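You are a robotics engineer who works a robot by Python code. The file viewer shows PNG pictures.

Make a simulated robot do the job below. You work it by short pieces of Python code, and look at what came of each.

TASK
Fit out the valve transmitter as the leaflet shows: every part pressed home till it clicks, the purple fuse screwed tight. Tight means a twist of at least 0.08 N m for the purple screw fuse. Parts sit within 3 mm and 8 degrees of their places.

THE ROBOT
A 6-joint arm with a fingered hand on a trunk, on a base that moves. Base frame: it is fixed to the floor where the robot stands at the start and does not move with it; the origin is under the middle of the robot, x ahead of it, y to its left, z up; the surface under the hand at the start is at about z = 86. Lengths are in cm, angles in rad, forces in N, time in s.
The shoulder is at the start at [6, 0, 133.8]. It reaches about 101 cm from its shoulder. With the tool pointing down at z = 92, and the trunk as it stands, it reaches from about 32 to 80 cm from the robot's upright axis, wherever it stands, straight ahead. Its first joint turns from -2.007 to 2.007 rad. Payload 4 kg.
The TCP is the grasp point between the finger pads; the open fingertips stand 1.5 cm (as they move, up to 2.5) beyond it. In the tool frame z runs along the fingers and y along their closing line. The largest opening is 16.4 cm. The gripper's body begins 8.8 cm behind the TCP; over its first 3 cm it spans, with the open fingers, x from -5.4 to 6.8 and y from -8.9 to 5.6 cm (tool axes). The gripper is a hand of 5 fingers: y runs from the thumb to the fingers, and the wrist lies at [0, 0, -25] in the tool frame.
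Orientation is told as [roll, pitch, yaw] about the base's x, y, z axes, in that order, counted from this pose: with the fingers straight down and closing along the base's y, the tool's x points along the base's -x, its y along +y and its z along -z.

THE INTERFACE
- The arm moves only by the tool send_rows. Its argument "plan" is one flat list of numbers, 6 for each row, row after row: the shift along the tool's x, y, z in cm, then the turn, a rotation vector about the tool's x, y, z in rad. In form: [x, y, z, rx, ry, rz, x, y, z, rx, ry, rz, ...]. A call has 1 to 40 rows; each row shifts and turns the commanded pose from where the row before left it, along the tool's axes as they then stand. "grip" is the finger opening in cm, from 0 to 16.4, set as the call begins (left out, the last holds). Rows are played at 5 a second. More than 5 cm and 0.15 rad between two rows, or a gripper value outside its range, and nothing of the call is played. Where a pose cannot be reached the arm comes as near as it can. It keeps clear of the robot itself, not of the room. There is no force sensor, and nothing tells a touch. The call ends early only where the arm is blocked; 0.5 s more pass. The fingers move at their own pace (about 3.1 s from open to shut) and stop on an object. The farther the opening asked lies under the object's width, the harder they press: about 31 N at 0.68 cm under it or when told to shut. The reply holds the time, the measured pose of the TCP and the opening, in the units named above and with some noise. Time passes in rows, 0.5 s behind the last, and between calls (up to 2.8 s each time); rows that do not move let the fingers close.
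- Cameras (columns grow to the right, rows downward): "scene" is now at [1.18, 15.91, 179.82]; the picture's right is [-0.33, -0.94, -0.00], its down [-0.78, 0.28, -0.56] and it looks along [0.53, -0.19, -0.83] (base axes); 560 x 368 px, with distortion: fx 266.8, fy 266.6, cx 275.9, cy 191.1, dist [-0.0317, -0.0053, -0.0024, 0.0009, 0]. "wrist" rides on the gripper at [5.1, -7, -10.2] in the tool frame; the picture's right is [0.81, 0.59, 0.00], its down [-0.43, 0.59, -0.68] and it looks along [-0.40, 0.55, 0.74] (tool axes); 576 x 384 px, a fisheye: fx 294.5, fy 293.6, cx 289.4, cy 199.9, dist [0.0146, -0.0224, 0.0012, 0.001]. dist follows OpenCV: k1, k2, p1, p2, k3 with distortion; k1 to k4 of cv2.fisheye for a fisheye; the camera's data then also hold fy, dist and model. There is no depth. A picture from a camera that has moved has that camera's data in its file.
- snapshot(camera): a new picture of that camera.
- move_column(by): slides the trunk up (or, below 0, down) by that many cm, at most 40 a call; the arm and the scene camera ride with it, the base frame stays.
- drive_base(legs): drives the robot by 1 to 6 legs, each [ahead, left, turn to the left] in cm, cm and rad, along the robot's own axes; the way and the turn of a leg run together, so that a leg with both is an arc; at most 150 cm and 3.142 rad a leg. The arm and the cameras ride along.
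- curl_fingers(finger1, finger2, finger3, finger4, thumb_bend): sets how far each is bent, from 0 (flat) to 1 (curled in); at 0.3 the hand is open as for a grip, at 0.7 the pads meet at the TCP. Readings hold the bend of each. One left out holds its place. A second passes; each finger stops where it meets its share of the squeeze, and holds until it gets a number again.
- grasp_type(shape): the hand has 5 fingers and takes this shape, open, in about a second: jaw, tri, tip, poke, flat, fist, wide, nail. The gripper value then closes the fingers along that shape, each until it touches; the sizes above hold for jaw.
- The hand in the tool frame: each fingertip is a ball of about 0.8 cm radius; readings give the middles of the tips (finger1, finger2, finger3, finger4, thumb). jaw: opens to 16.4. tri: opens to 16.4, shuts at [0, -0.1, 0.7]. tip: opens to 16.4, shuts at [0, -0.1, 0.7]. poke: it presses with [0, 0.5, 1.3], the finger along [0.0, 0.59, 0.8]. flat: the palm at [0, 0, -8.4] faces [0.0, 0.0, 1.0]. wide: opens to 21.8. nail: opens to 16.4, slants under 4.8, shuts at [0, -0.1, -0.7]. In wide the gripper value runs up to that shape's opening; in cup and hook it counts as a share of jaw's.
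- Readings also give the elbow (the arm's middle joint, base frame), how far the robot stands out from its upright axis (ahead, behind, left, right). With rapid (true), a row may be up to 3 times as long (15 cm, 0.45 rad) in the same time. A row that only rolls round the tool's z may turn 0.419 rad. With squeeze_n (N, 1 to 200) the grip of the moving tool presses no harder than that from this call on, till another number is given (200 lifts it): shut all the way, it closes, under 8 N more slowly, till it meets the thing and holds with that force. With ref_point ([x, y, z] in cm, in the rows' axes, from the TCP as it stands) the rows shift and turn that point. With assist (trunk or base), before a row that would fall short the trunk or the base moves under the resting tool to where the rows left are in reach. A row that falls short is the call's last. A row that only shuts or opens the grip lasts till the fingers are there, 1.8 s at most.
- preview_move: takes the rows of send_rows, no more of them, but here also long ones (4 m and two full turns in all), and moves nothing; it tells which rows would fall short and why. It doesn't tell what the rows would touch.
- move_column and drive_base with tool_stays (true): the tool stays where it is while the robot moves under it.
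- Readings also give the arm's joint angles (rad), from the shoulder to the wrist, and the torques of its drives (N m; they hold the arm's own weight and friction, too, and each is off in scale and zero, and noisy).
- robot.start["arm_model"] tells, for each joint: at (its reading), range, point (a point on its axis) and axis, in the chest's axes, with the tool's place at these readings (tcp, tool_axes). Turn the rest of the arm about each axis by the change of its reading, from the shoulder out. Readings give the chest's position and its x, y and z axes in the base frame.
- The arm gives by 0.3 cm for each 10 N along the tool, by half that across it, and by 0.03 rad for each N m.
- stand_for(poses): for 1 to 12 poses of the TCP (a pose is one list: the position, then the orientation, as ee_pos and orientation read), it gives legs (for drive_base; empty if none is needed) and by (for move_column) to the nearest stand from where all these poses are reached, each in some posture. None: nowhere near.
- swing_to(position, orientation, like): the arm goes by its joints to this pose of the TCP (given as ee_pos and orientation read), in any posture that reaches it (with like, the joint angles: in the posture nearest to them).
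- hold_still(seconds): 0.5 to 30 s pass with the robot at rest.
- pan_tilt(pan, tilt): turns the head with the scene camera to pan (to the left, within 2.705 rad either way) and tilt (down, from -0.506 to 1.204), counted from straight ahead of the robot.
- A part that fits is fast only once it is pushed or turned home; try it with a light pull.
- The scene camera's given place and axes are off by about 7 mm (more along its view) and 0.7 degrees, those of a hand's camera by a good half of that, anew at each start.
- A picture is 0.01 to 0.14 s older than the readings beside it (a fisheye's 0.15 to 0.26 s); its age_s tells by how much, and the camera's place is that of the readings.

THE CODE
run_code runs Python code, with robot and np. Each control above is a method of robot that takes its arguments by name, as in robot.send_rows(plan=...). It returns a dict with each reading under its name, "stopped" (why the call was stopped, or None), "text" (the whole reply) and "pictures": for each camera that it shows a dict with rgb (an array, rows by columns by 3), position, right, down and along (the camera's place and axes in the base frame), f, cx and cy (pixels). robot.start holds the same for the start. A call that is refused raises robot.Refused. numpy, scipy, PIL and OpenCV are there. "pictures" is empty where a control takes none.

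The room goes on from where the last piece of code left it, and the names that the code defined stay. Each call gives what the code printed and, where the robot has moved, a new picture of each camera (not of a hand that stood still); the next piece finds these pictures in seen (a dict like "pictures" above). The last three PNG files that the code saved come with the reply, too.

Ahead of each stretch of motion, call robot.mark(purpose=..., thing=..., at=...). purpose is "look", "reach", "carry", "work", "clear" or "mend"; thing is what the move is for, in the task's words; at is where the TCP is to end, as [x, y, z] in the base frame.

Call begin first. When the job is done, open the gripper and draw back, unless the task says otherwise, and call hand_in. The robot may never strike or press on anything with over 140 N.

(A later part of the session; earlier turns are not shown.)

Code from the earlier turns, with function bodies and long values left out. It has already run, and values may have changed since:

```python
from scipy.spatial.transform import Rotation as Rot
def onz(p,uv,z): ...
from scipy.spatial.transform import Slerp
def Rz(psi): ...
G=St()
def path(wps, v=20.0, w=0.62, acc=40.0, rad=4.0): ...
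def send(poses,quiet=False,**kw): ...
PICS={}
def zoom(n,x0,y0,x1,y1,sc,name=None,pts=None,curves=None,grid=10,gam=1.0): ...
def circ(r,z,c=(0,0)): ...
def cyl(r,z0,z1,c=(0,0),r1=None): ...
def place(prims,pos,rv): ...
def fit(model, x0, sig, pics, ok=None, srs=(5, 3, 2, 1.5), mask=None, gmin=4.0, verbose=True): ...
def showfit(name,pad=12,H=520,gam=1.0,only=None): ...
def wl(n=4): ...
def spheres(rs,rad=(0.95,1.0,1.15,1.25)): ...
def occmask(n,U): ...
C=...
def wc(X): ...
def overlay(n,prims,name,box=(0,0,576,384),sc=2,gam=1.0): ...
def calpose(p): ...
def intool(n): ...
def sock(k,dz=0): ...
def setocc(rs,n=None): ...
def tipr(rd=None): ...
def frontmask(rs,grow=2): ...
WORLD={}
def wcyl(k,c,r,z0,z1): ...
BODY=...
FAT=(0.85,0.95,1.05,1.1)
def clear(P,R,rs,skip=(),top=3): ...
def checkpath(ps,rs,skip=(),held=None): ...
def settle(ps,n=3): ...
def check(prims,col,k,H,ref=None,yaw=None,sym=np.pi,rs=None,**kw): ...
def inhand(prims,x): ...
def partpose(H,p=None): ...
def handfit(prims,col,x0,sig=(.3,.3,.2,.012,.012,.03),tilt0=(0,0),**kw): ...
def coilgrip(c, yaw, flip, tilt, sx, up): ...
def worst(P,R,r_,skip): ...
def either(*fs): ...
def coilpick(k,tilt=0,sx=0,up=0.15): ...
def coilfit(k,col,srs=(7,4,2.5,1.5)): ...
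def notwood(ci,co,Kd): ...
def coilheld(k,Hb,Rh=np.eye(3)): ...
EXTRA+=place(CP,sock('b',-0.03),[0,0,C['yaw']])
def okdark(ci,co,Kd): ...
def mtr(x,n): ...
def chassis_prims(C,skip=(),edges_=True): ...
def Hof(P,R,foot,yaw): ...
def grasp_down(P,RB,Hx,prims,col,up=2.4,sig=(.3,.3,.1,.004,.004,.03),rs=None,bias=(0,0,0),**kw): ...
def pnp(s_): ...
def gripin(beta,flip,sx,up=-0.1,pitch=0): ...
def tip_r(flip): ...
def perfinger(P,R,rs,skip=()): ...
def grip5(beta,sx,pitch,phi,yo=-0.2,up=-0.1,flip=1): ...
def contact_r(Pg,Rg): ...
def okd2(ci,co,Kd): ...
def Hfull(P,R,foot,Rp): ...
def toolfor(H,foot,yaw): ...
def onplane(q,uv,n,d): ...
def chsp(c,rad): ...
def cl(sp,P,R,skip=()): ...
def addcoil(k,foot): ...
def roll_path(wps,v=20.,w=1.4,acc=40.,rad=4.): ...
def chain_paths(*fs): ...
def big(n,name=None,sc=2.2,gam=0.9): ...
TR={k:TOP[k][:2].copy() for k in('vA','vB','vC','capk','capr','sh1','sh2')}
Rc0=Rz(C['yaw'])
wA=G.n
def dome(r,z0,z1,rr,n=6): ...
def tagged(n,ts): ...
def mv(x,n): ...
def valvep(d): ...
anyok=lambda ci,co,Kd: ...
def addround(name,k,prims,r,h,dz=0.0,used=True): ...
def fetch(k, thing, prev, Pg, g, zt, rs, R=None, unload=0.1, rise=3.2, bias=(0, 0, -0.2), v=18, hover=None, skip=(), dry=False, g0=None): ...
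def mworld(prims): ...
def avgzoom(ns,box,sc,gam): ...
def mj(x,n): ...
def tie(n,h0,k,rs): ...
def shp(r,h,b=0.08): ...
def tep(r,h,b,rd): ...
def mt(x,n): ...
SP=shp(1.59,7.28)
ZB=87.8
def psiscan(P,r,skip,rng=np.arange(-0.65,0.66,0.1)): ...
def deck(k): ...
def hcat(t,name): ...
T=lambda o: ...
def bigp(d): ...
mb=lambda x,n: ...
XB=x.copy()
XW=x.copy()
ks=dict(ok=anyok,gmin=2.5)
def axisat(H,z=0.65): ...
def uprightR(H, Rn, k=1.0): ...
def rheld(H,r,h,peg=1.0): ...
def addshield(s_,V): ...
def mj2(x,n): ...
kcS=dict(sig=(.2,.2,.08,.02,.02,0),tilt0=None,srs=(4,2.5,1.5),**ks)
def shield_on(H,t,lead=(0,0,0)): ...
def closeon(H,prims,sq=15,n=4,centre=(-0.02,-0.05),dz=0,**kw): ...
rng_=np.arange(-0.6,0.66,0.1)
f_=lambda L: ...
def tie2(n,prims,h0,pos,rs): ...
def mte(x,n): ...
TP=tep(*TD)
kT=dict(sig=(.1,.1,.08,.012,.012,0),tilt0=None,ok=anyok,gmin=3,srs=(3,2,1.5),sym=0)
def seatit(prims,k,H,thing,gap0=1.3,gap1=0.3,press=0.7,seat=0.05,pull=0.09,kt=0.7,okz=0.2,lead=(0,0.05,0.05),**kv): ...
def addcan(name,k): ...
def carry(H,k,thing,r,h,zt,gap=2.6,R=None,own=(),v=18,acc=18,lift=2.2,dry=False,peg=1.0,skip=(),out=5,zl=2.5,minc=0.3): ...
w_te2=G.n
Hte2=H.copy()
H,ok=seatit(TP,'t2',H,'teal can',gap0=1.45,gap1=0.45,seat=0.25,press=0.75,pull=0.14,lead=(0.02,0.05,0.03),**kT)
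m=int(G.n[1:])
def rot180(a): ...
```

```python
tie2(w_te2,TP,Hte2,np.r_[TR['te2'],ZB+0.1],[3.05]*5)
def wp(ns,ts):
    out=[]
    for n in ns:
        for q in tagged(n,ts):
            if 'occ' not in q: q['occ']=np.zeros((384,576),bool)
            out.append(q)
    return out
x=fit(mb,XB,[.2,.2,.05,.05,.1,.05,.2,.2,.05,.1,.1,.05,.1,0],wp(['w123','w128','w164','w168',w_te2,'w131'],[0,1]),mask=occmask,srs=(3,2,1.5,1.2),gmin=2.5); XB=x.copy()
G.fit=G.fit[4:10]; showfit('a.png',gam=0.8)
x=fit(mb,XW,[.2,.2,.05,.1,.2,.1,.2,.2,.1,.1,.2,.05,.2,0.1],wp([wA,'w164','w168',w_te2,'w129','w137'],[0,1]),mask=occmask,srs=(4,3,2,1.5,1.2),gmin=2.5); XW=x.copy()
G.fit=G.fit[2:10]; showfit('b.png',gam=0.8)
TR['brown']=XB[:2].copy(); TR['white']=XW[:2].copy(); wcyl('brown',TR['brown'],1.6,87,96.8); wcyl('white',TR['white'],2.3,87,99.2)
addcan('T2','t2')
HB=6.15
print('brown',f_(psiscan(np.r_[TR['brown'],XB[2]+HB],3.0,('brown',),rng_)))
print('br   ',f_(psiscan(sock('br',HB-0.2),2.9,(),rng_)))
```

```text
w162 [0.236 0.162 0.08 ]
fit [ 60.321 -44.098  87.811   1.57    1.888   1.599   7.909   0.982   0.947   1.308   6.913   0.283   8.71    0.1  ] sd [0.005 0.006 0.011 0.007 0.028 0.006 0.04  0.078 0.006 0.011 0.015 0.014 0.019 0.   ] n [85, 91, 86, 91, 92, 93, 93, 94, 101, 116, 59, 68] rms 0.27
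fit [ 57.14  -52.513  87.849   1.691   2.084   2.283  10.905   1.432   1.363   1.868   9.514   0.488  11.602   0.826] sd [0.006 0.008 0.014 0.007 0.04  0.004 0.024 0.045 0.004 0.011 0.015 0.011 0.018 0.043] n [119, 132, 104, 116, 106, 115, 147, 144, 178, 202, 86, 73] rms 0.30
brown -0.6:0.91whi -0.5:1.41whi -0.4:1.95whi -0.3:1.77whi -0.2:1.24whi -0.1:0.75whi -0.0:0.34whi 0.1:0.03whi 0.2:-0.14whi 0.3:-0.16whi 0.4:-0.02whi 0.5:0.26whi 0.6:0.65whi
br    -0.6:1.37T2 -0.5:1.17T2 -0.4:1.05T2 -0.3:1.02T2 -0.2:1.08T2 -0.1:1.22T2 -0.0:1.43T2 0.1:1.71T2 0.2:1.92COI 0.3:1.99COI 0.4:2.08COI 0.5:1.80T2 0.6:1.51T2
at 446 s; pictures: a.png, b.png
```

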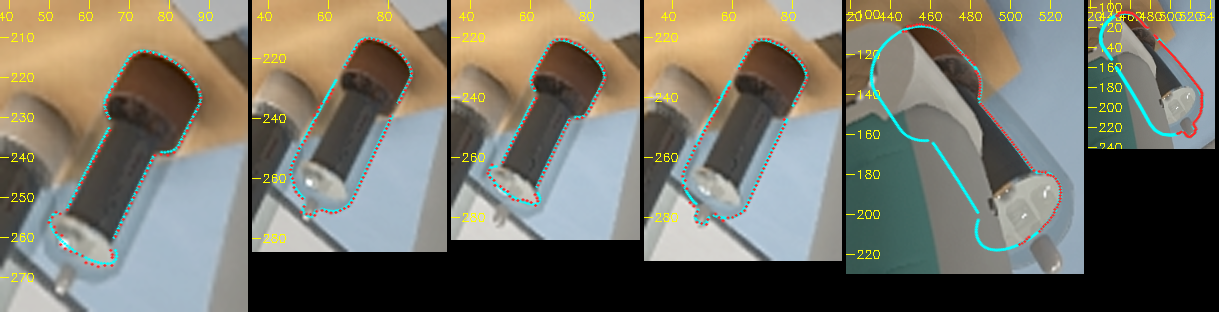

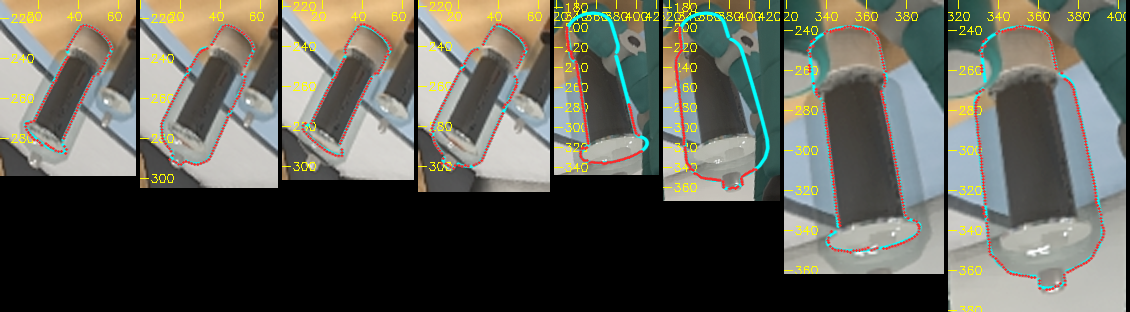

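```python
def bigprims(X):
    s=bigp(X[3:14]); return [s[0][0],s[0][1],s[0][2],s[1][2],s[2][0],s[2][1]]
BP=bigprims(XB); WP=bigprims(XW)
Rb=Rz(C['yaw']-0.3); Pg=np.r_[TR['brown'],XB[2]+HB]
fetch('brown','brown valve','teal can',Pg,4.5,102.3,3.05,R=Rb,unload=-0.1,rise=3.1,bias=(-0.05,0.05,-0.2),skip=('T2','brown'),g0=4.2)
p=wl(); setocc(tipr())
H=handfit(BP,None,[0,0,HB,0,0,0],sig=(.3,.3,.15,.006,.006,0),srs=(7,4,2.5,1.5),**ks); showfit('a.png',gam=0.7,H=800); print(axisat(H),G.r['fingertips'])
```

```text
fetch rows 18 (1.22, 'T1', 0, 0)
fit [-0.064 -0.094  6.396  0.024  0.012  0.   ] sd [0.008 0.01  0.015 0.001 0.001 0.   ] n [334] rms 0.30
[-0.132  0.042  0.65 ] [[2.81, -1.02, 0.63], [1.81, 2.43, 0.67], [-1.76, 2.39, 0.62], [-2.93, -1.01, 0.55], [-0.04, -2.96, 0.71]]
at 452 s; pictures: scene, wrist, a.png
```

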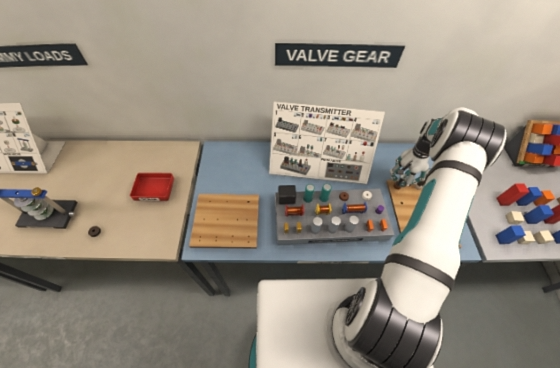

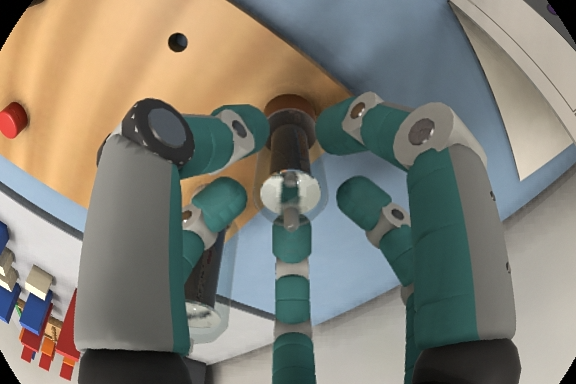

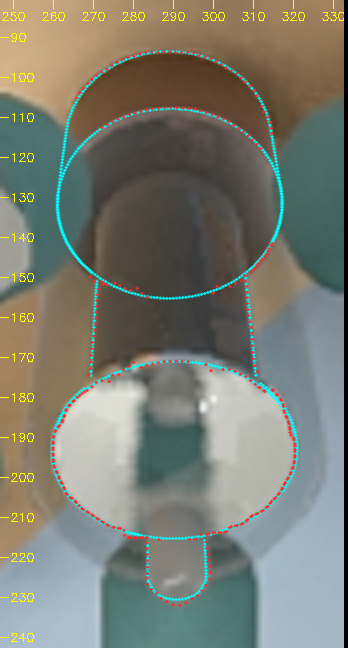

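```python
def refine(X,H0):
    q=intool(G.n); q['occ']=frontmask(tipr()); P,R=calpose(PICS[G.n]); hz=P[2]-X[2]; print('H z by reading',hz.round(2))
    def m(x,_):
        Y=X.copy(); Y[3:14]=x[6:17]; return inhand(bigprims(Y),x[:6])
    x0=np.r_[axisat(H0)[:2],hz,0,-0.003,0,X[3:14]]
    x=fit(m,x0,[.2,.2,.06,.002,.002,0, .03,.15,0,0,0,.03,.03,.2,.03,.2,0],[q],ok=anyok,mask=occmask,srs=(4,3,2,1.5),gmin=2.5)
    Y=X.copy(); Y[3:14]=x[6:17]; return Y,x[:6]
XB2,H=refine(XB,H); BP=bigprims(XB2); showfit('a.png',gam=0.7,H=800); print(axisat(H))
```

```text
H z by reading 6.24
fit [-0.04  -0.143  6.262  0.003 -0.004  0.     1.559  1.964  1.599  7.909  0.982  0.925  1.253  7.037  0.285  8.847  0.1  ] sd [0.019 0.025 0.056 0.002 0.001 0.    0.009 0.026 0.    0.    0.    0.007 0.006 0.033 0.008 0.04  0.   ] n [335] rms 0.26
[-0.016 -0.128  0.65 ]
at 452 s; pictures: a.png
```

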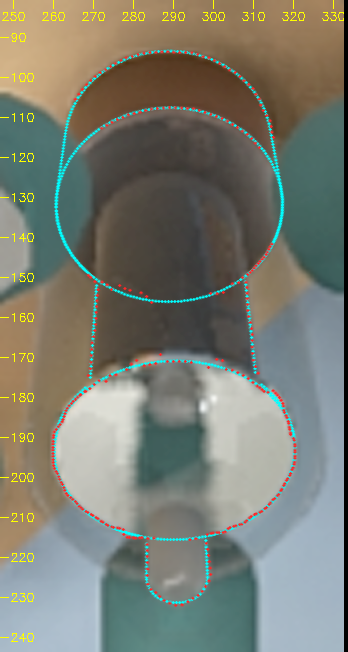

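```python
pS=PICS['s105']; LB=onz(pS,[(367,183),(269,173)],87.1); LT=onz(pS,[(384,111),(274,101)],112); print(wc(LB).round(1),wc(LT).round(1),np.linalg.norm(LB[0]-LB[1]),np.linalg.norm(LT[0]-LT[1]))
LPTS=np.array([LB[0]*(1-a)*(1-b)+LB[1]*a*(1-b)+LT[0]*(1-a)*b+LT[1]*a*b for a in np.linspace(0,1,40) for b in np.linspace(0,1,30)])
def leafclear(ps,rs):
    sp=np.r_[spheres([rs]*5,FAT),BODY]; return round(min((np.linalg.norm((sp[:,:3]@R.T+P)[:,None]-LPTS[None],axis=2).min(1)-sp[:,3]).min() for P,R in ps),2)
H=closeon(H,BP,sq=18,**kcS)
Ru=uprightR(H,Rb,0.5)
ps=carry(H,sock('br')+[-0.05,-0.36,-0.15],'brown valve',1.6,8.8,102.2,gap=1.8,R=Ru,own=('brown',),peg=1.1,out=5,zl=1.5,dry=True); print(leafclear(ps,2.2))
```

```text
[[ 18.5  15.9  -5. ]
 [-23.   22.8  -5. ]] [[ 21.4  32.   19.9]
 [-20.2  39.   19.9]] 42.05025437819508 42.238665300935565
fit [-0.142  0.001  6.24   0.001  0.006  0.   ] sd [0.009 0.009 0.014 0.001 0.001 0.   ] n [299] rms 0.25
grip 2.8 axis [-0.18  0.01  0.65]
carry rows 15 (0.52, 'sbr', 'part', 14)
8.98
at 454 s; pictures: scene, wrist
```

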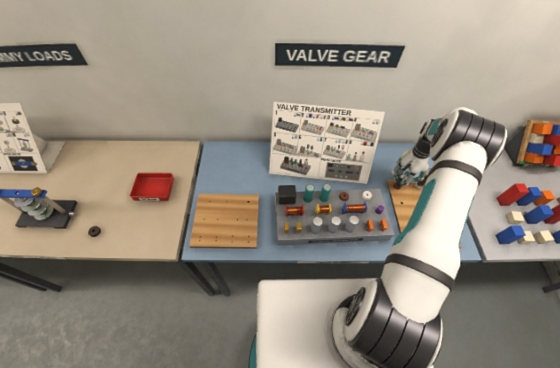

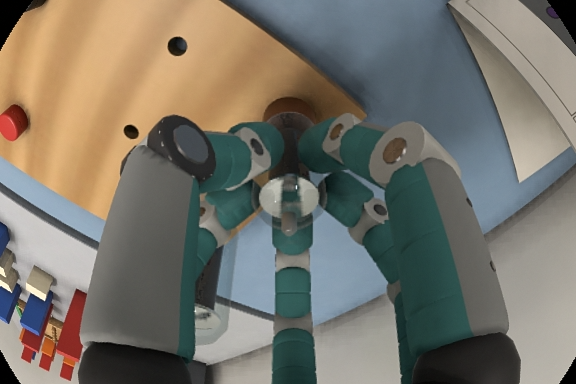

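```python
carry(H,sock('br')+[-0.05,-0.36,-0.1],'brown valve',1.6,8.8,102.3,gap=1.9,R=Ru,peg=1.1,out=5,zl=1.5)
H=check(BP,None,'br',H,**kT); G.free=G.defl.copy(); showfit('a.png',gam=0.7); overlay(G.n,G.vis,'b.png',sc=2);
```

```text
carry rows 15 (0.67, 'sbr', 'part', 14)
w171 H [-0.124  0.019  6.224  0.001  0.007  0.   ] n 299 564 | foot-socket [0.196 0.057 2.08 ] tilt/yaw [ 0.003 -0.011  0.   ] | P-cmd [0.17 0.41 0.26] F [0. 0. 0.] grip 2.75
at 459 s; pictures: scene, wrist, a.png, b.png
```

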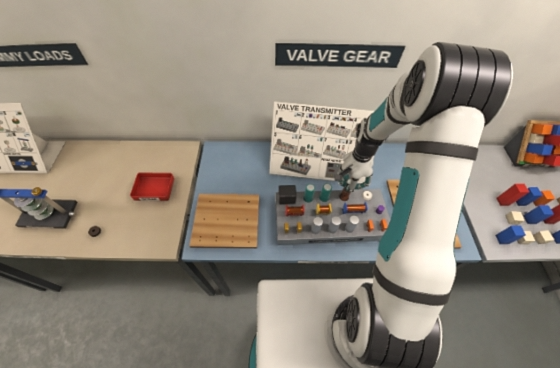

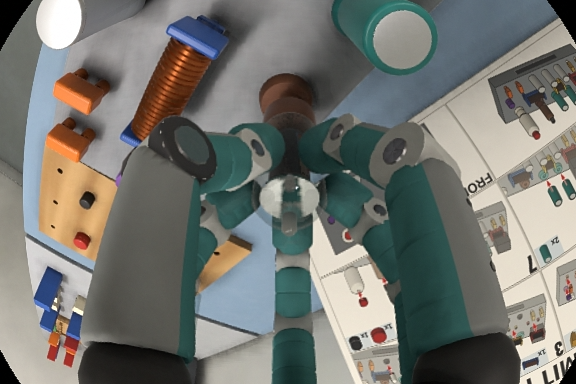

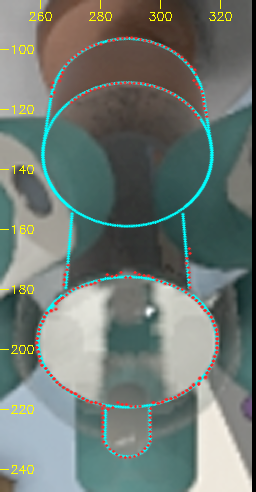

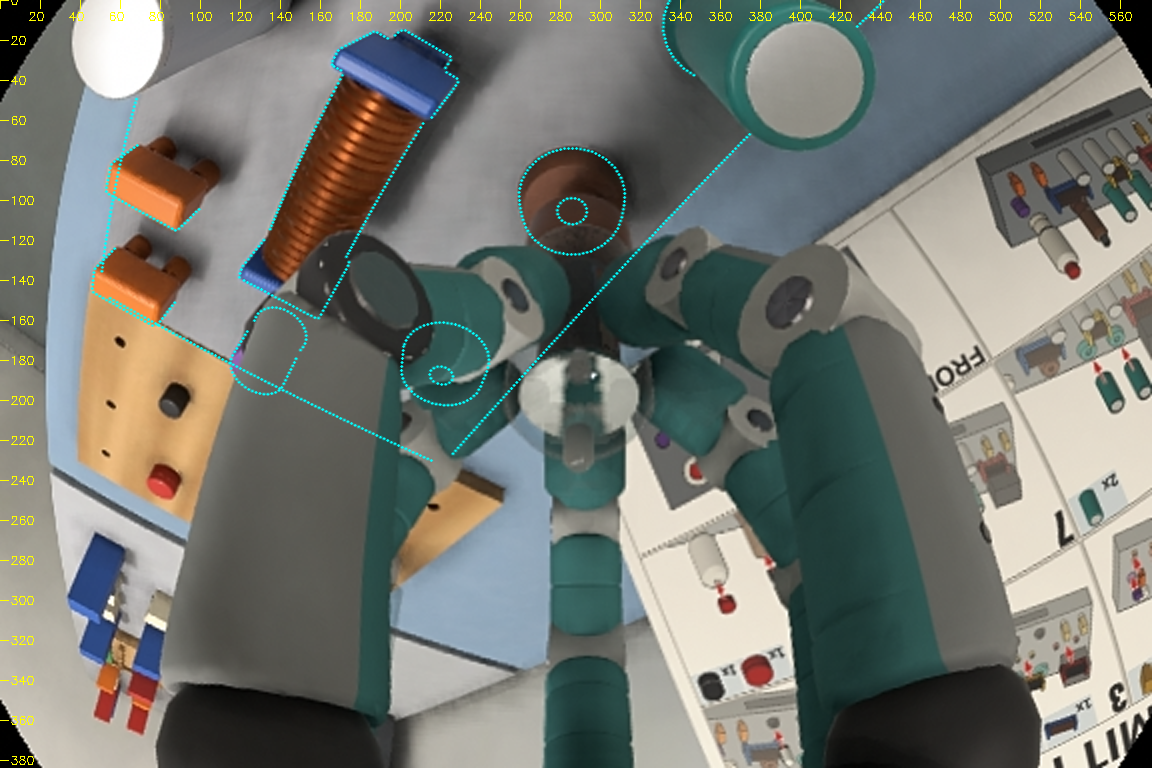

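```python
w_br=G.n
H,ok=seatit(BP,'br',H,'brown valve',gap0=1.4,gap1=0.4,seat=0.12,press=0.85,pull=0.14,okz=0.25,lead=(0.03,0.03,0.03),**kT); print(ok)
m=int(G.n[1:]); hcat([zoom('w%d'%i,255,70,325,130,7,gam=0.55) for i in range(m-2,m+1)],'a.png')
```

```text
w172 H [-0.134  0.018  6.225  0.002  0.005  0.   ] n 297 557 | foot-socket [-0.154 -0.105  1.362] tilt/yaw [-0.006  0.004  0.   ] | P-cmd [0.02 0.32 0.2 ] F [0. 0. 0.] grip 2.75
w173 H [-0.081 -0.069  6.183  0.017  0.012  0.   ] n 291 565 | foot-socket [-0.002  0.102  0.673] tilt/yaw [0.005 0.011 0.   ] | P-cmd [0.09 0.38 0.43] F [ 1.7 -1.3 -9.5] grip 2.8
w174 H [-0.111 -0.068  6.132  0.015  0.009  0.   ] n 297 581 | foot-socket [-0.004  0.089  0.224] tilt/yaw [-0.002  0.01   0.   ] | P-cmd [0.1  0.41 1.1 ] F [  3.6  -3.1 -21.6] grip 2.82
w175 H [-0.105 -0.082  6.219  0.016  0.01   0.   ] n 301 567 | foot-socket [-0.002  0.102  0.266] tilt/yaw [0.002 0.014 0.   ] | P-cmd [0.13 0.4  0.07] F [ 1.5 -0.8  8.9] grip 2.8
pull: give -0.13, part rose 0.04
True
at 464 s; pictures: scene, wrist, a.png
```

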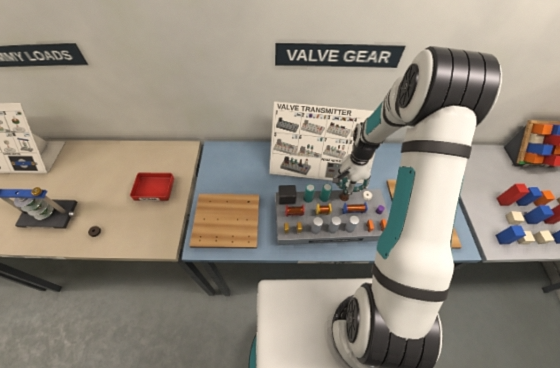

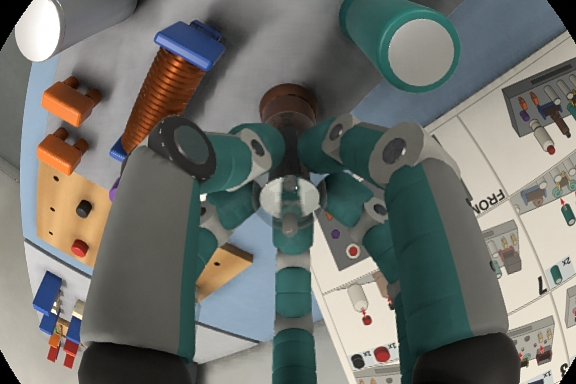

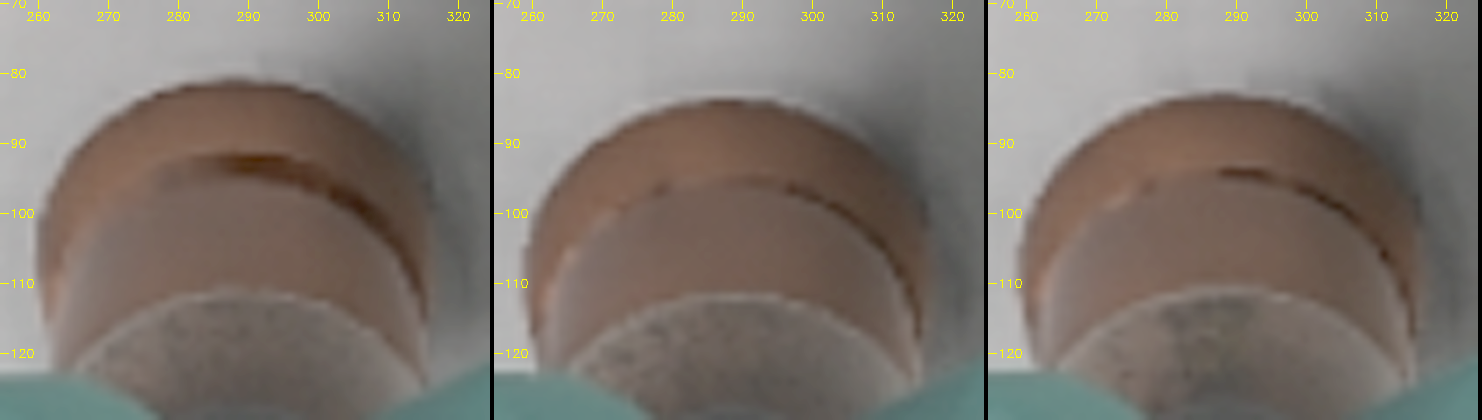

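```python
wcyl('BR',sock('br'),1.6,92,sock('br')[2]+8.1); wcyl('BRs',sock('br'),0.3,92,sock('br')[2]+9.0)
EXTRA.extend([('occ',X) for _,X in place([('hull',cyl(1.6,0,8.0))],sock('br',0.12),[0,0,0])])
HW=7.85
print('wh   ',f_(psiscan(sock('wh',HW-0.2),3.6,(),rng_)))
Pg=np.r_[TR['white'],XW[2]+HW]
ps=fetch('white','white valve','brown valve',Pg,5.9,104.8,3.75,R=Rb,unload=-0.1,rise=4.6,bias=(-0.05,0.1,-0.3),g0=4.3,dry=True)
print([(p_[0].round(1).tolist(),clear(*p_,3.75,(),1)[0][:2]) for p_ in ps],leafclear(ps,3.75))
```

```text
wh    -0.6:1.83BR -0.5:1.57BR -0.4:1.41BR -0.3:1.37BR -0.2:1.44BR -0.1:1.63BR -0.0:1.92BR 0.1:2.28BR 0.2:2.70BR 0.3:3.17BR 0.4:2.83BR 0.5:2.39BR 0.6:2.01BR
fetch rows 18 (0.36, 'white', 2, 14)
[([61.6, -18.2, 99.6], (0.46, 'T2')), ([61.6, -18.2, 99.6], (0.43, 'T2')), ([61.6, -18.2, 99.6], (0.43, 'T2')), ([61.6, -18.2, 100.0], (0.69, 'T2')), ([61.6, -18.2, 101.0], (1.06, 'BR')), ([61.6, -18.2, 102.8], (1.17, 'BR')), ([61.4, -19.3, 104.3], (1.51, 'BR')), ([61.0, -22.4, 104.7], (1.02, 'BRs')), ([60.6, -25.9, 104.8], (3.0, 'BR')), ([60.1, -29.5, 104.8], (5.64, 'BR')), ([59.6, -33.0, 104.8], (8.48, 'BR')), ([59.2, -36.6, 104.8], (10.5, 'white')), ([58.7, -40.1, 104.8], (7.67, 'white')), ([58.2, -43.7, 104.8], (5.16, 'white')), ([57.8, -47.2, 104.7], (3.97, 'white')), ([57.4, -50.2, 103.3], (2.53, 'white')), ([57.1, -52.1, 101.0], (0.68, 'white')), ([57.1, -52.4, 98.6], (0.49, 'white')), ([57.1, -52.4, 96.8], (0.49, 'white')), ([57.1, -52.4, 95.8], (0.49, 'white')), ([57.1, -52.4, 95.4], (0.49, 'white'))] 10.06
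at 464 s; pictures: none, as the robot has not moved
```

```python
def fetch(k,thing,prev,Pg,g,zt,rs,R=None,unload=0.1,rise=3.2,bias=(0,0,-0.2),v=18,hover=None,skip=(),dry=False,g0=None,zal=6,via=None):
    R=Rc0 if R is None else R; Pc=np.array(Pg)+bias; P0=G.P.copy(); R0_=G.R.copy()
    rel=[(P0+[0,0,unload*t],R0_) for t in(0.6,1,1)]
    G.P=rel[-1][0]; u=(Pc-P0)[:2]; u/=np.linalg.norm(u)
    end=Pc+[0,0,hover or 0]
    mid=via or [(np.r_[G.P[:2]+u*4,max(zt,G.P[2]+rise+0.3)],R0_),(np.r_[Pc[:2]-u*4,zt],R)]
    ps=path([(G.P+[0,0,rise],R0_)]+mid+[(np.r_[Pc[:2],min(zt-1.5,Pc[2]+zal)],R),(end+[0,0,1.5],R),(end,R)],v=v,acc=18,rad=2.5); G.P=P0
    print('fetch rows',len(ps),checkpath(ps,[rs]*5,skip))
    if dry: return rel+ps
    robot.mark(purpose='clear',thing=prev,at=list(P0+[0,0,rise])); send(rel[:2],grip=g0 or g,quiet=True)
    robot.mark(purpose='reach',thing=thing,at=list(Pg)); send(settle(ps,3),quiet=True,**({'grip':g} if g0 else {}))
fetch('white','white valve','brown valve',Pg,5.9,104.8,3.75,R=Rb,unload=-0.1,rise=4.6,bias=(-0.05,0.1,-0.3),g0=4.3,zal=7.7,v=16)
p=wl(); setocc(tipr())
H=handfit(WP,None,[0,0,HW,0,0,0],sig=(.3,.3,.15,.006,.006,0),srs=(7,4,2.5,1.5),**ks); showfit('a.png',gam=0.7,H=800); print(axisat(H),G.r['fingertips'])
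XW2,H=refine(XW,H); WP=bigprims(XW2); showfit('b.png',gam=0.7,H=800); print(axisat(H))
```

```text
fetch rows 20 (0.49, 'white', 2, 16)
fit [-0.077 -0.082  7.952  0.012  0.01   0.   ] sd [0.007 0.009 0.008 0.001 0.001 0.   ] n [490] rms 0.33
[-0.148  0.005  0.65 ] [[3.56, -1.17, 0.6], [2.16, 3.06, 0.73], [-2.1, 3.07, 0.7], [-3.46, -1.1, 0.66], [-0.04, -3.82, 0.68]]
H z by reading 7.87
fit [-0.061 -0.112  7.875  0.001  0.     0.     1.675  2.373  2.283 10.905  1.432  1.356  1.818  9.601  0.503 11.855  0.826] sd [0.018 0.024 0.055 0.001 0.001 0.    0.009 0.033 0.    0.    0.    0.006 0.008 0.038 0.005 0.043 0.   ] n [511] rms 0.28
[-0.064 -0.108  0.65 ]
at 471 s; pictures: scene, wrist, a.png, b.png
```

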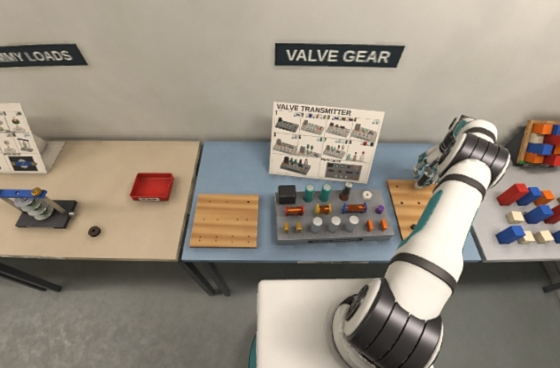

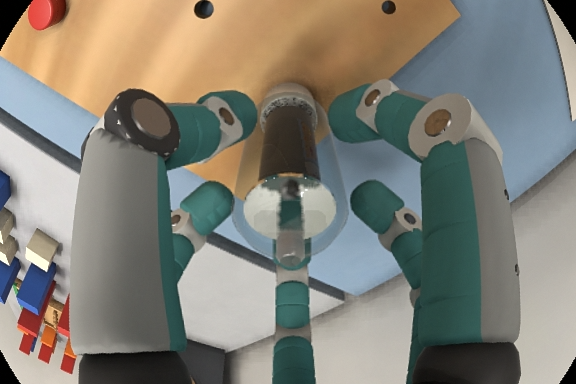

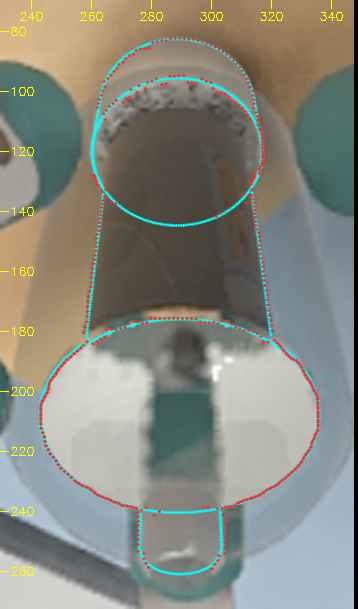

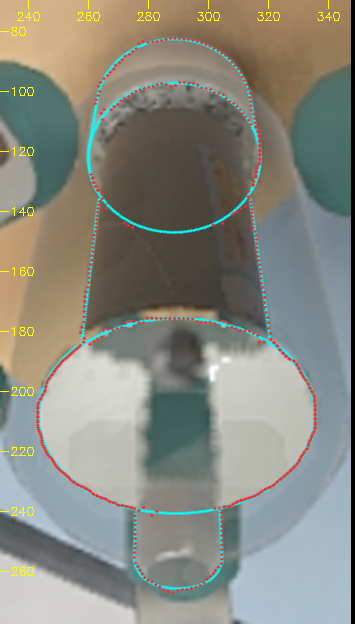

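```python
XW2[4]=2.05; WP=bigprims(XW2)[:5]
H=closeon(H,WP,sq=20,**kcS); showfit('a.png',gam=0.7)
if np.abs(H[3:5]).max()<0.04 and 3.8<G.r['grip_width']<4.8:
    Ru=uprightR(H,Rb,0.5)
    ps=carry(H,sock('wh')+[-0.13,-0.36,-0.1],'white valve',2.3,11.8,104.0,gap=1.9,R=Ru,own=('white',),peg=1.1,out=5,zl=1.5,dry=True,skip=('swh',)); print(leafclear(ps,2.9))
    carry(H,sock('wh')+[-0.13,-0.36,-0.1],'white valve',2.3,11.8,104.0,gap=1.9,R=Ru,peg=1.1,out=5,zl=1.5,skip=('swh',),v=16,acc=16)
    H=check(WP,None,'wh',H,**kT); G.free=G.defl.copy(); showfit('a.png',gam=0.9); overlay(G.n,G.vis,'b.png',sc=2);
```

```text
fit [-0.2   -0.012  7.803  0.004 -0.005  0.   ] sd [0.008 0.011 0.008 0.001 0.001 0.   ] n [389] rms 0.26
grip 4.13 axis [-0.16  0.01  0.65]
carry rows 15 (1.32, 'chassis', 'part', 14)
11.61
carry rows 16 (1.32, 'chassis', 'part', 15)
w178 H [-0.17  -0.046  7.786  0.01  -0.001  0.   ] n 397 409 | foot-socket [0.063 0.097 2.194] tilt/yaw [-0.     0.008  0.   ] | P-cmd [0.22 0.46 0.38] F [0. 0. 0.] grip 4.13
at 478 s; pictures: scene, wrist, a.png, b.png
```

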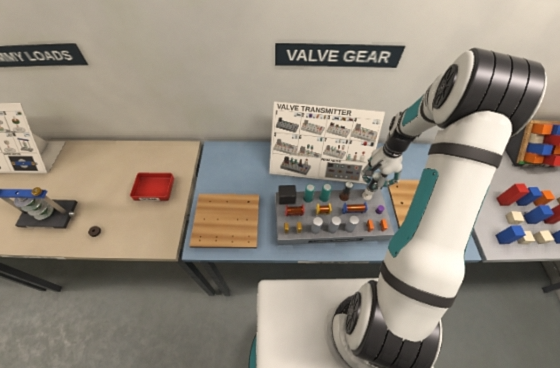

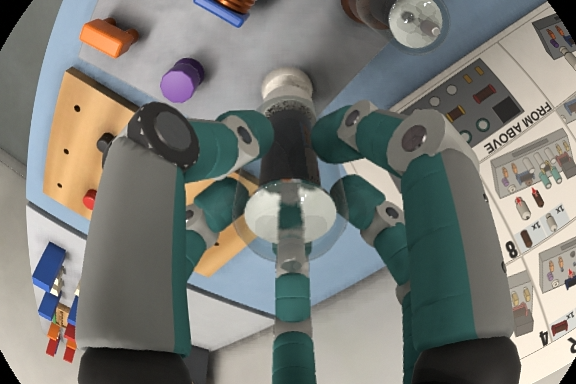

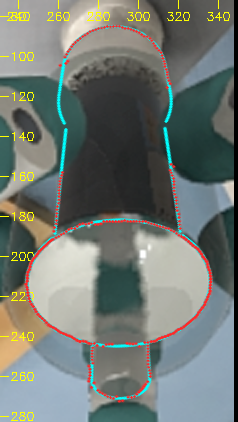

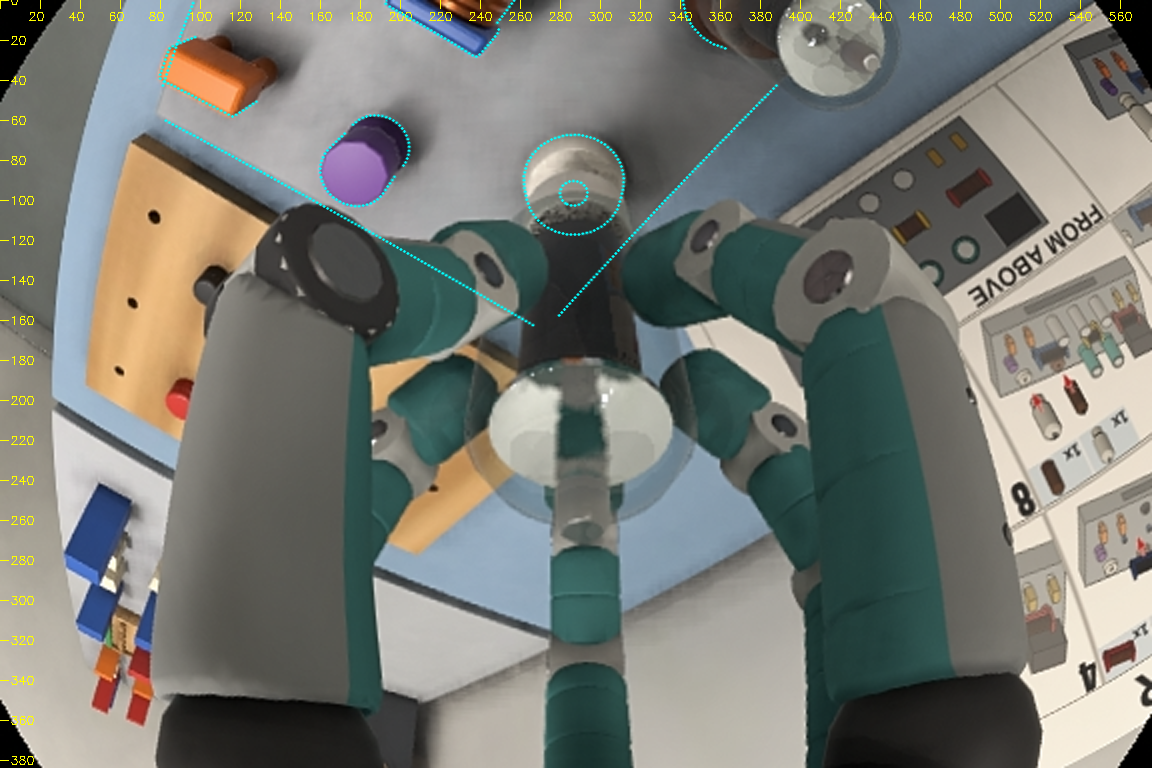

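```python
w_wh=G.n
tw=sock('wh')+[-0.02,0.07,0]
H,ok=seatit(WP,tw,H,'white valve',gap0=1.45,gap1=0.45,seat=0.2,press=0.9,pull=0.12,okz=0.25,kt=0.4,lead=(0.05,0.06,0.05),**kT); print(ok)
m=int(G.n[1:]); hcat([zoom('w%d'%i,255,60,325,120,7,gam=1.3) for i in range(m-2,m+1)],'a.png')
```

```text
w179 H [-0.17  -0.04   7.787  0.01  -0.001  0.   ] n 392 414 | foot-socket [ 0.025 -0.038  1.44 ] tilt/yaw [-0.004 -0.001  0.   ] | P-cmd [0.15 0.39 0.32] F [0. 0. 0.] grip 4.13
w180 H [-0.179 -0.14   7.766  0.025 -0.002  0.   ] n 401 419 | foot-socket [0.009 0.038 0.719] tilt/yaw [0.005 0.015 0.   ] | P-cmd [0.26 0.38 0.57] F [ 1.8 -1.2 -8.2] grip 4.14
w181 H [-0.168 -0.142  7.699  0.022 -0.003  0.   ] n 400 421 | foot-socket [0.009 0.054 0.261] tilt/yaw [0.001 0.008 0.   ] | P-cmd [0.22 0.4  1.21] F [  2.9  -4.2 -22.1] grip 4.21
w182 H [-0.207 -0.106  7.795  0.018 -0.007  0.   ] n 385 412 | foot-socket [0.009 0.06  0.259] tilt/yaw [-0.002  0.01   0.   ] | P-cmd [0.24 0.44 0.17] F [ 0.4 -0.1  6.4] grip 4.18
pull: give -0.14, part rose -0.00
True
at 483 s; pictures: scene, wrist, a.png
```

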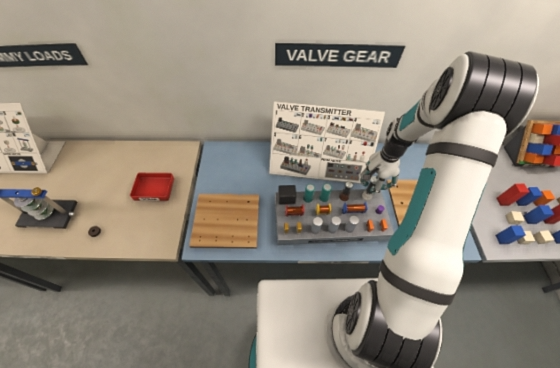

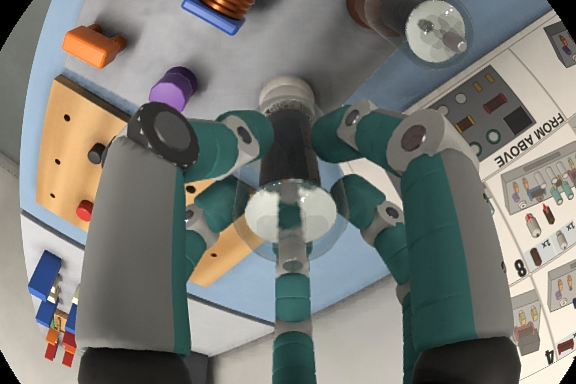

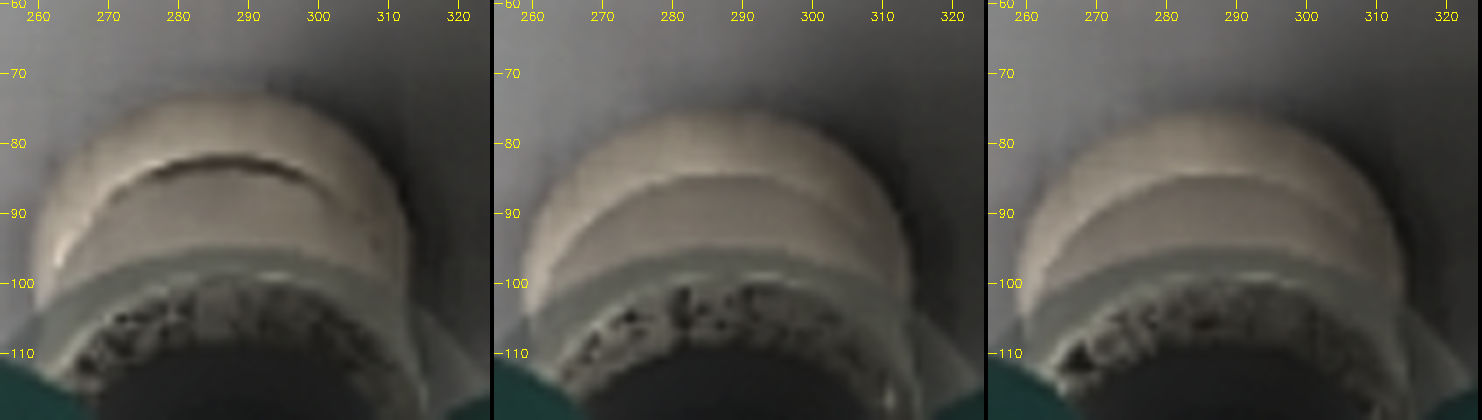

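```python
Hw=H.copy(); Xw,Rw=partpose(H); print('white foot',Xw,'stud top',Xw+Rw[:,2]*XW2[12])
def capp(r,h,b): return [('hull',dome(r,0,h,b,4)),('ring',circ(r-b*0.5,h-b*0.13))]
mc=lambda x,n:place(capp(*x[3:6]),x[:3],[0,0,0])
tie2('w129',SP,np.array([-0.119,-0.028,6.979,0,-0.01,0]),np.r_[TR['sh1'],ZB],[2.95]*5)
def wq(ns):
    return [dict(PICS[n],occ=PICS[n].get('occ',np.zeros((384,576),bool))) for n in ns]
xk=fit(mc,np.r_[TR['capk'],87.8,0.85,1.5,0.12],[.3,.3,.05,.1,.2,.05],wq([wA,'w121','w129','w137','w171','w147','w0','w1']),mask=occmask,srs=(5,3,2,1.5,1.2),gmin=3); G.fit=G.fit[:5]; showfit('a.png',gam=0.6)
xr=fit(mc,np.r_[TR['capr'],87.8,1.35,1.5,0.15],[.3,.3,.05,.1,.2,.05],wq(['w137',w_te2,'w171','w147','w123','w0']),mask=occmask,srs=(5,3,2,1.5,1.2),gmin=3); G.fit=G.fit[:5]; showfit('b.png',gam=0.8)
x=fit(mworld(BP[2:5]),np.r_[sock('br')+[0,0.1,0.22],0,0],[.04,.04,.05,.02,.02],['w178','w179','w180','w181','w182'],srs=(6,4,2,1.5),gmin=3); XBs=x.copy(); print(x[:3]-sock('br')); G.fit=G.fit[::2]; showfit('c.png',gam=0.9)
```

```text
white foot [ 58.778 -26.498  93.539] stud top [ 58.902 -26.47  105.393]
w129 [ 0.204 -0.246  0.113]
fit [ 42.032 -38.627  87.867   0.902   1.476   0.148] sd [0.005 0.004 0.015 0.005 0.016 0.013] n [96, 119, 114, 100, 55, 56, 55, 53] rms 0.36
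fit [ 39.074 -48.656  87.795   1.277   1.507   0.061] sd [0.004 0.005 0.022 0.005 0.024 0.014] n [178, 97, 61, 64, 29, 84] rms 0.28
fit [ 61.518 -17.971  93.628   0.017   0.008] sd [0.018 0.02  0.01  0.003 0.002] n [161, 177, 198, 223, 226] rms 0.25
[-0.024  0.032  0.348]
at 483 s; pictures: a.png, b.png, c.png
```

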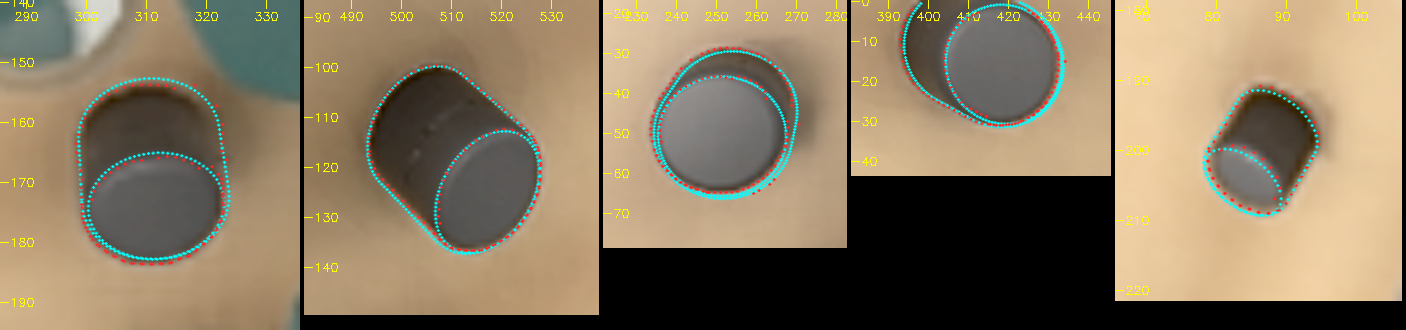

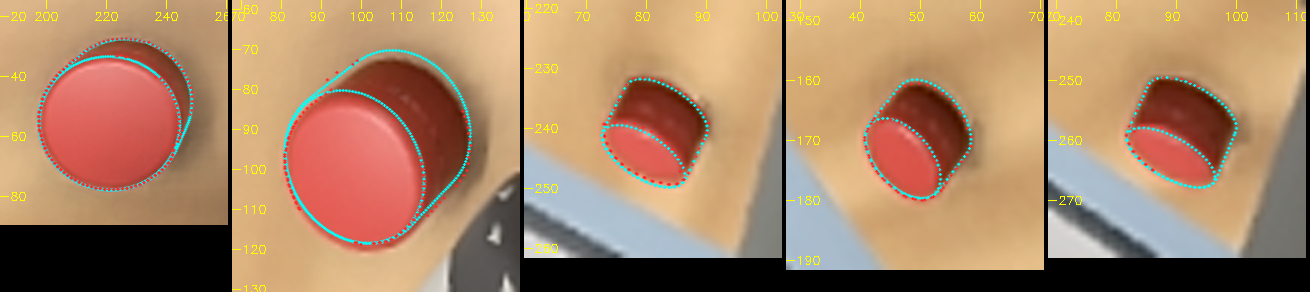

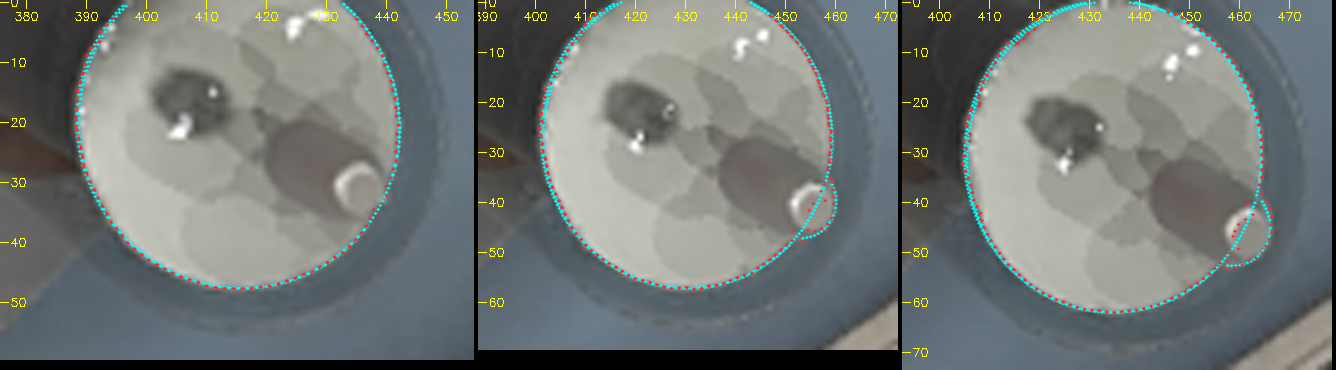

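```python
TR['capk']=xk[:2].copy(); TR['capr']=xr[:2].copy(); KP=capp(0.9,1.49,0.14); RP=capp(1.28,1.5,0.12)
wcyl('capk',TR['capk'],0.9,87,89.35); wcyl('capr',TR['capr'],1.3,87,89.35)
wcyl('WH',Xw,2.3,92,104.0); wcyl('WH2',Xw,1.6,92,104.5); wcyl('WHs',Xw,0.52,92,105.45)
EXTRA.extend([('occ',X) for _,X in place([('hull',cyl(2.3,2.2,11.0)),('hull',cyl(1.7,0,2.2))],sock('wh',0.12),[0,0,0])])
Pg=np.r_[TR['capk'],87.82+1.75]
u=(Pg-G.P)[:2]; u/=np.linalg.norm(u)
via=[(np.r_[G.P[:2]+u*6,107.9],Rb),(np.r_[Pg[:2]-u*2,98],Rb)]
ps=fetch('capk','black cap','white valve',Pg,5.3,107.9,3.45,R=Rb,unload=-0.1,rise=6.5,bias=(-0.1,0.0,-0.2),dry=True,via=via,zal=4.5)
print([(p_[0].round(1).tolist(),clear(*p_,3.45,(),1)[0][:2]) for p_ in ps])
```

```text
fetch rows 16 (-0.04, 'WH', 0, 3)
[([58.7, -26.8, 101.1], (0.01, 'WH')), ([58.7, -26.8, 101.1], (0.01, 'WH')), ([58.7, -26.8, 101.1], (0.01, 'WH')), ([58.7, -26.8, 101.4], (0.01, 'WH')), ([58.7, -26.8, 102.4], (0.01, 'WH')), ([58.7, -26.8, 104.1], (0.01, 'WH')), ([58.5, -26.9, 106.2], (0.86, 'WH')), ([57.1, -27.9, 107.6], (1.26, 'WHs')), ([54.4, -29.8, 107.6], (2.16, 'WH2')), ([52.0, -31.5, 106.2], (3.08, 'WH')), ([49.8, -33.1, 104.0], (4.48, 'WH')), ([47.6, -34.7, 101.8], (6.32, 'fuse')), ([45.4, -36.2, 99.7], (6.48, 'fuse')), ([43.4, -37.6, 97.3], (6.04, 'chassis')), ([42.3, -38.4, 94.6], (4.24, 'capk')), ([41.9, -38.6, 92.4], (2.53, 'capk')), ([41.9, -38.6, 90.7], (1.33, 'trayR')), ([41.9, -38.6, 89.7], (0.33, 'trayR')), ([41.9, -38.6, 89.4], (-0.01, 'trayR'))]
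at 483 s; pictures: none, as the robot has not moved
```

```python
fetch('capk','black cap','white valve',Pg,5.3,107.9,3.45,R=Rb,unload=-0.1,rise=6.5,bias=(-0.1,0.0,-0.15),via=via,zal=4.5,v=16)
p=wl(); setocc(tipr()); print(calpose(p)[0])
H=handfit(KP,None,[0,0,1.85,0,0,0],sig=(.3,.3,.15,.004,.004,0),srs=(7,4,2.5,1.5),**ks); showfit('a.png',gam=0.6); print(axisat(H),G.r['fingertips'])
```

```text
fetch rows 17 (-0.03, 'WH', 0, 3)
[ 42.113 -38.747  89.781]
fit [-0.054  0.061  1.917  0.001  0.001  0.   ] sd [0.015 0.021 0.031 0.004 0.004 0.   ] n [161] rms 0.32
[-0.055  0.063  0.65 ] [[3.23, -1.03, 0.6], [2.07, 2.7, 0.69], [-1.97, 2.79, 0.54], [-3.37, -1.12, 0.72], [0.09, -3.46, 0.69]]
at 489 s; pictures: scene, wrist, a.png
```

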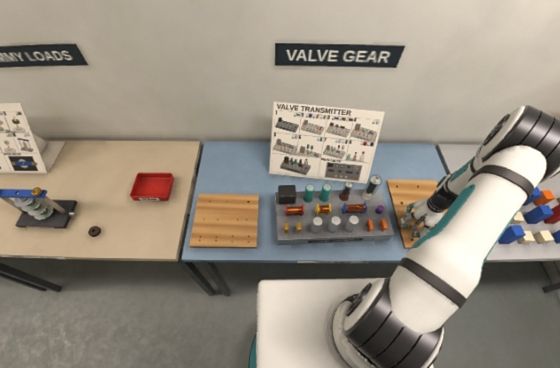

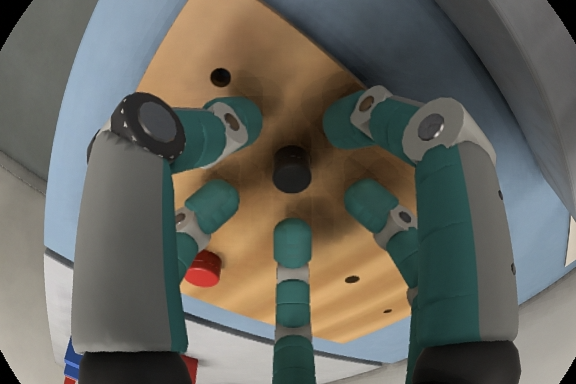

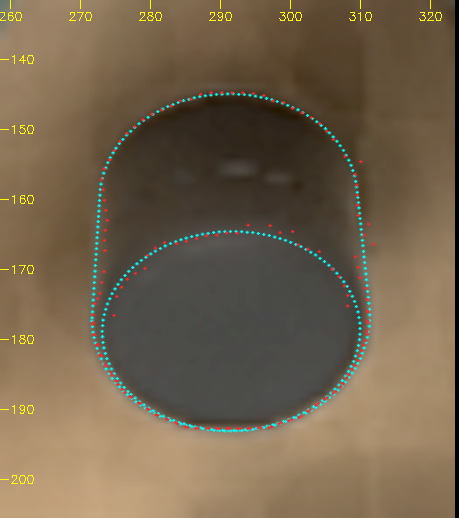

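```python
kC=dict(sig=(.2,.2,.05,.01,.01,0),tilt0=None,srs=(4,2.5,1.5),**ks)
H=closeon(H,KP,sq=15,n=5,dz=0.37,centre=(-0.05,0.0),**kC); print(G.r['fingertips']); showfit('a.png',gam=0.6); zoom(G.n,230,110,350,230,7,'b.png',gam=0.6);
```

```text
fit [-0.086  0.054  1.493 -0.004  0.005  0.   ] sd [0.022 0.031 0.036 0.009 0.008 0.   ] n [117] rms 0.38
grip 1.94 axis [-0.09  0.05  0.65]
[[1.87, -0.58, 0.72], [1.25, 1.57, 0.57], [-1.37, 1.77, 0.63], [-1.62, -0.47, 0.67], [-0.03, -1.63, 0.73]]
at 491 s; pictures: scene, wrist, a.png, b.png
```

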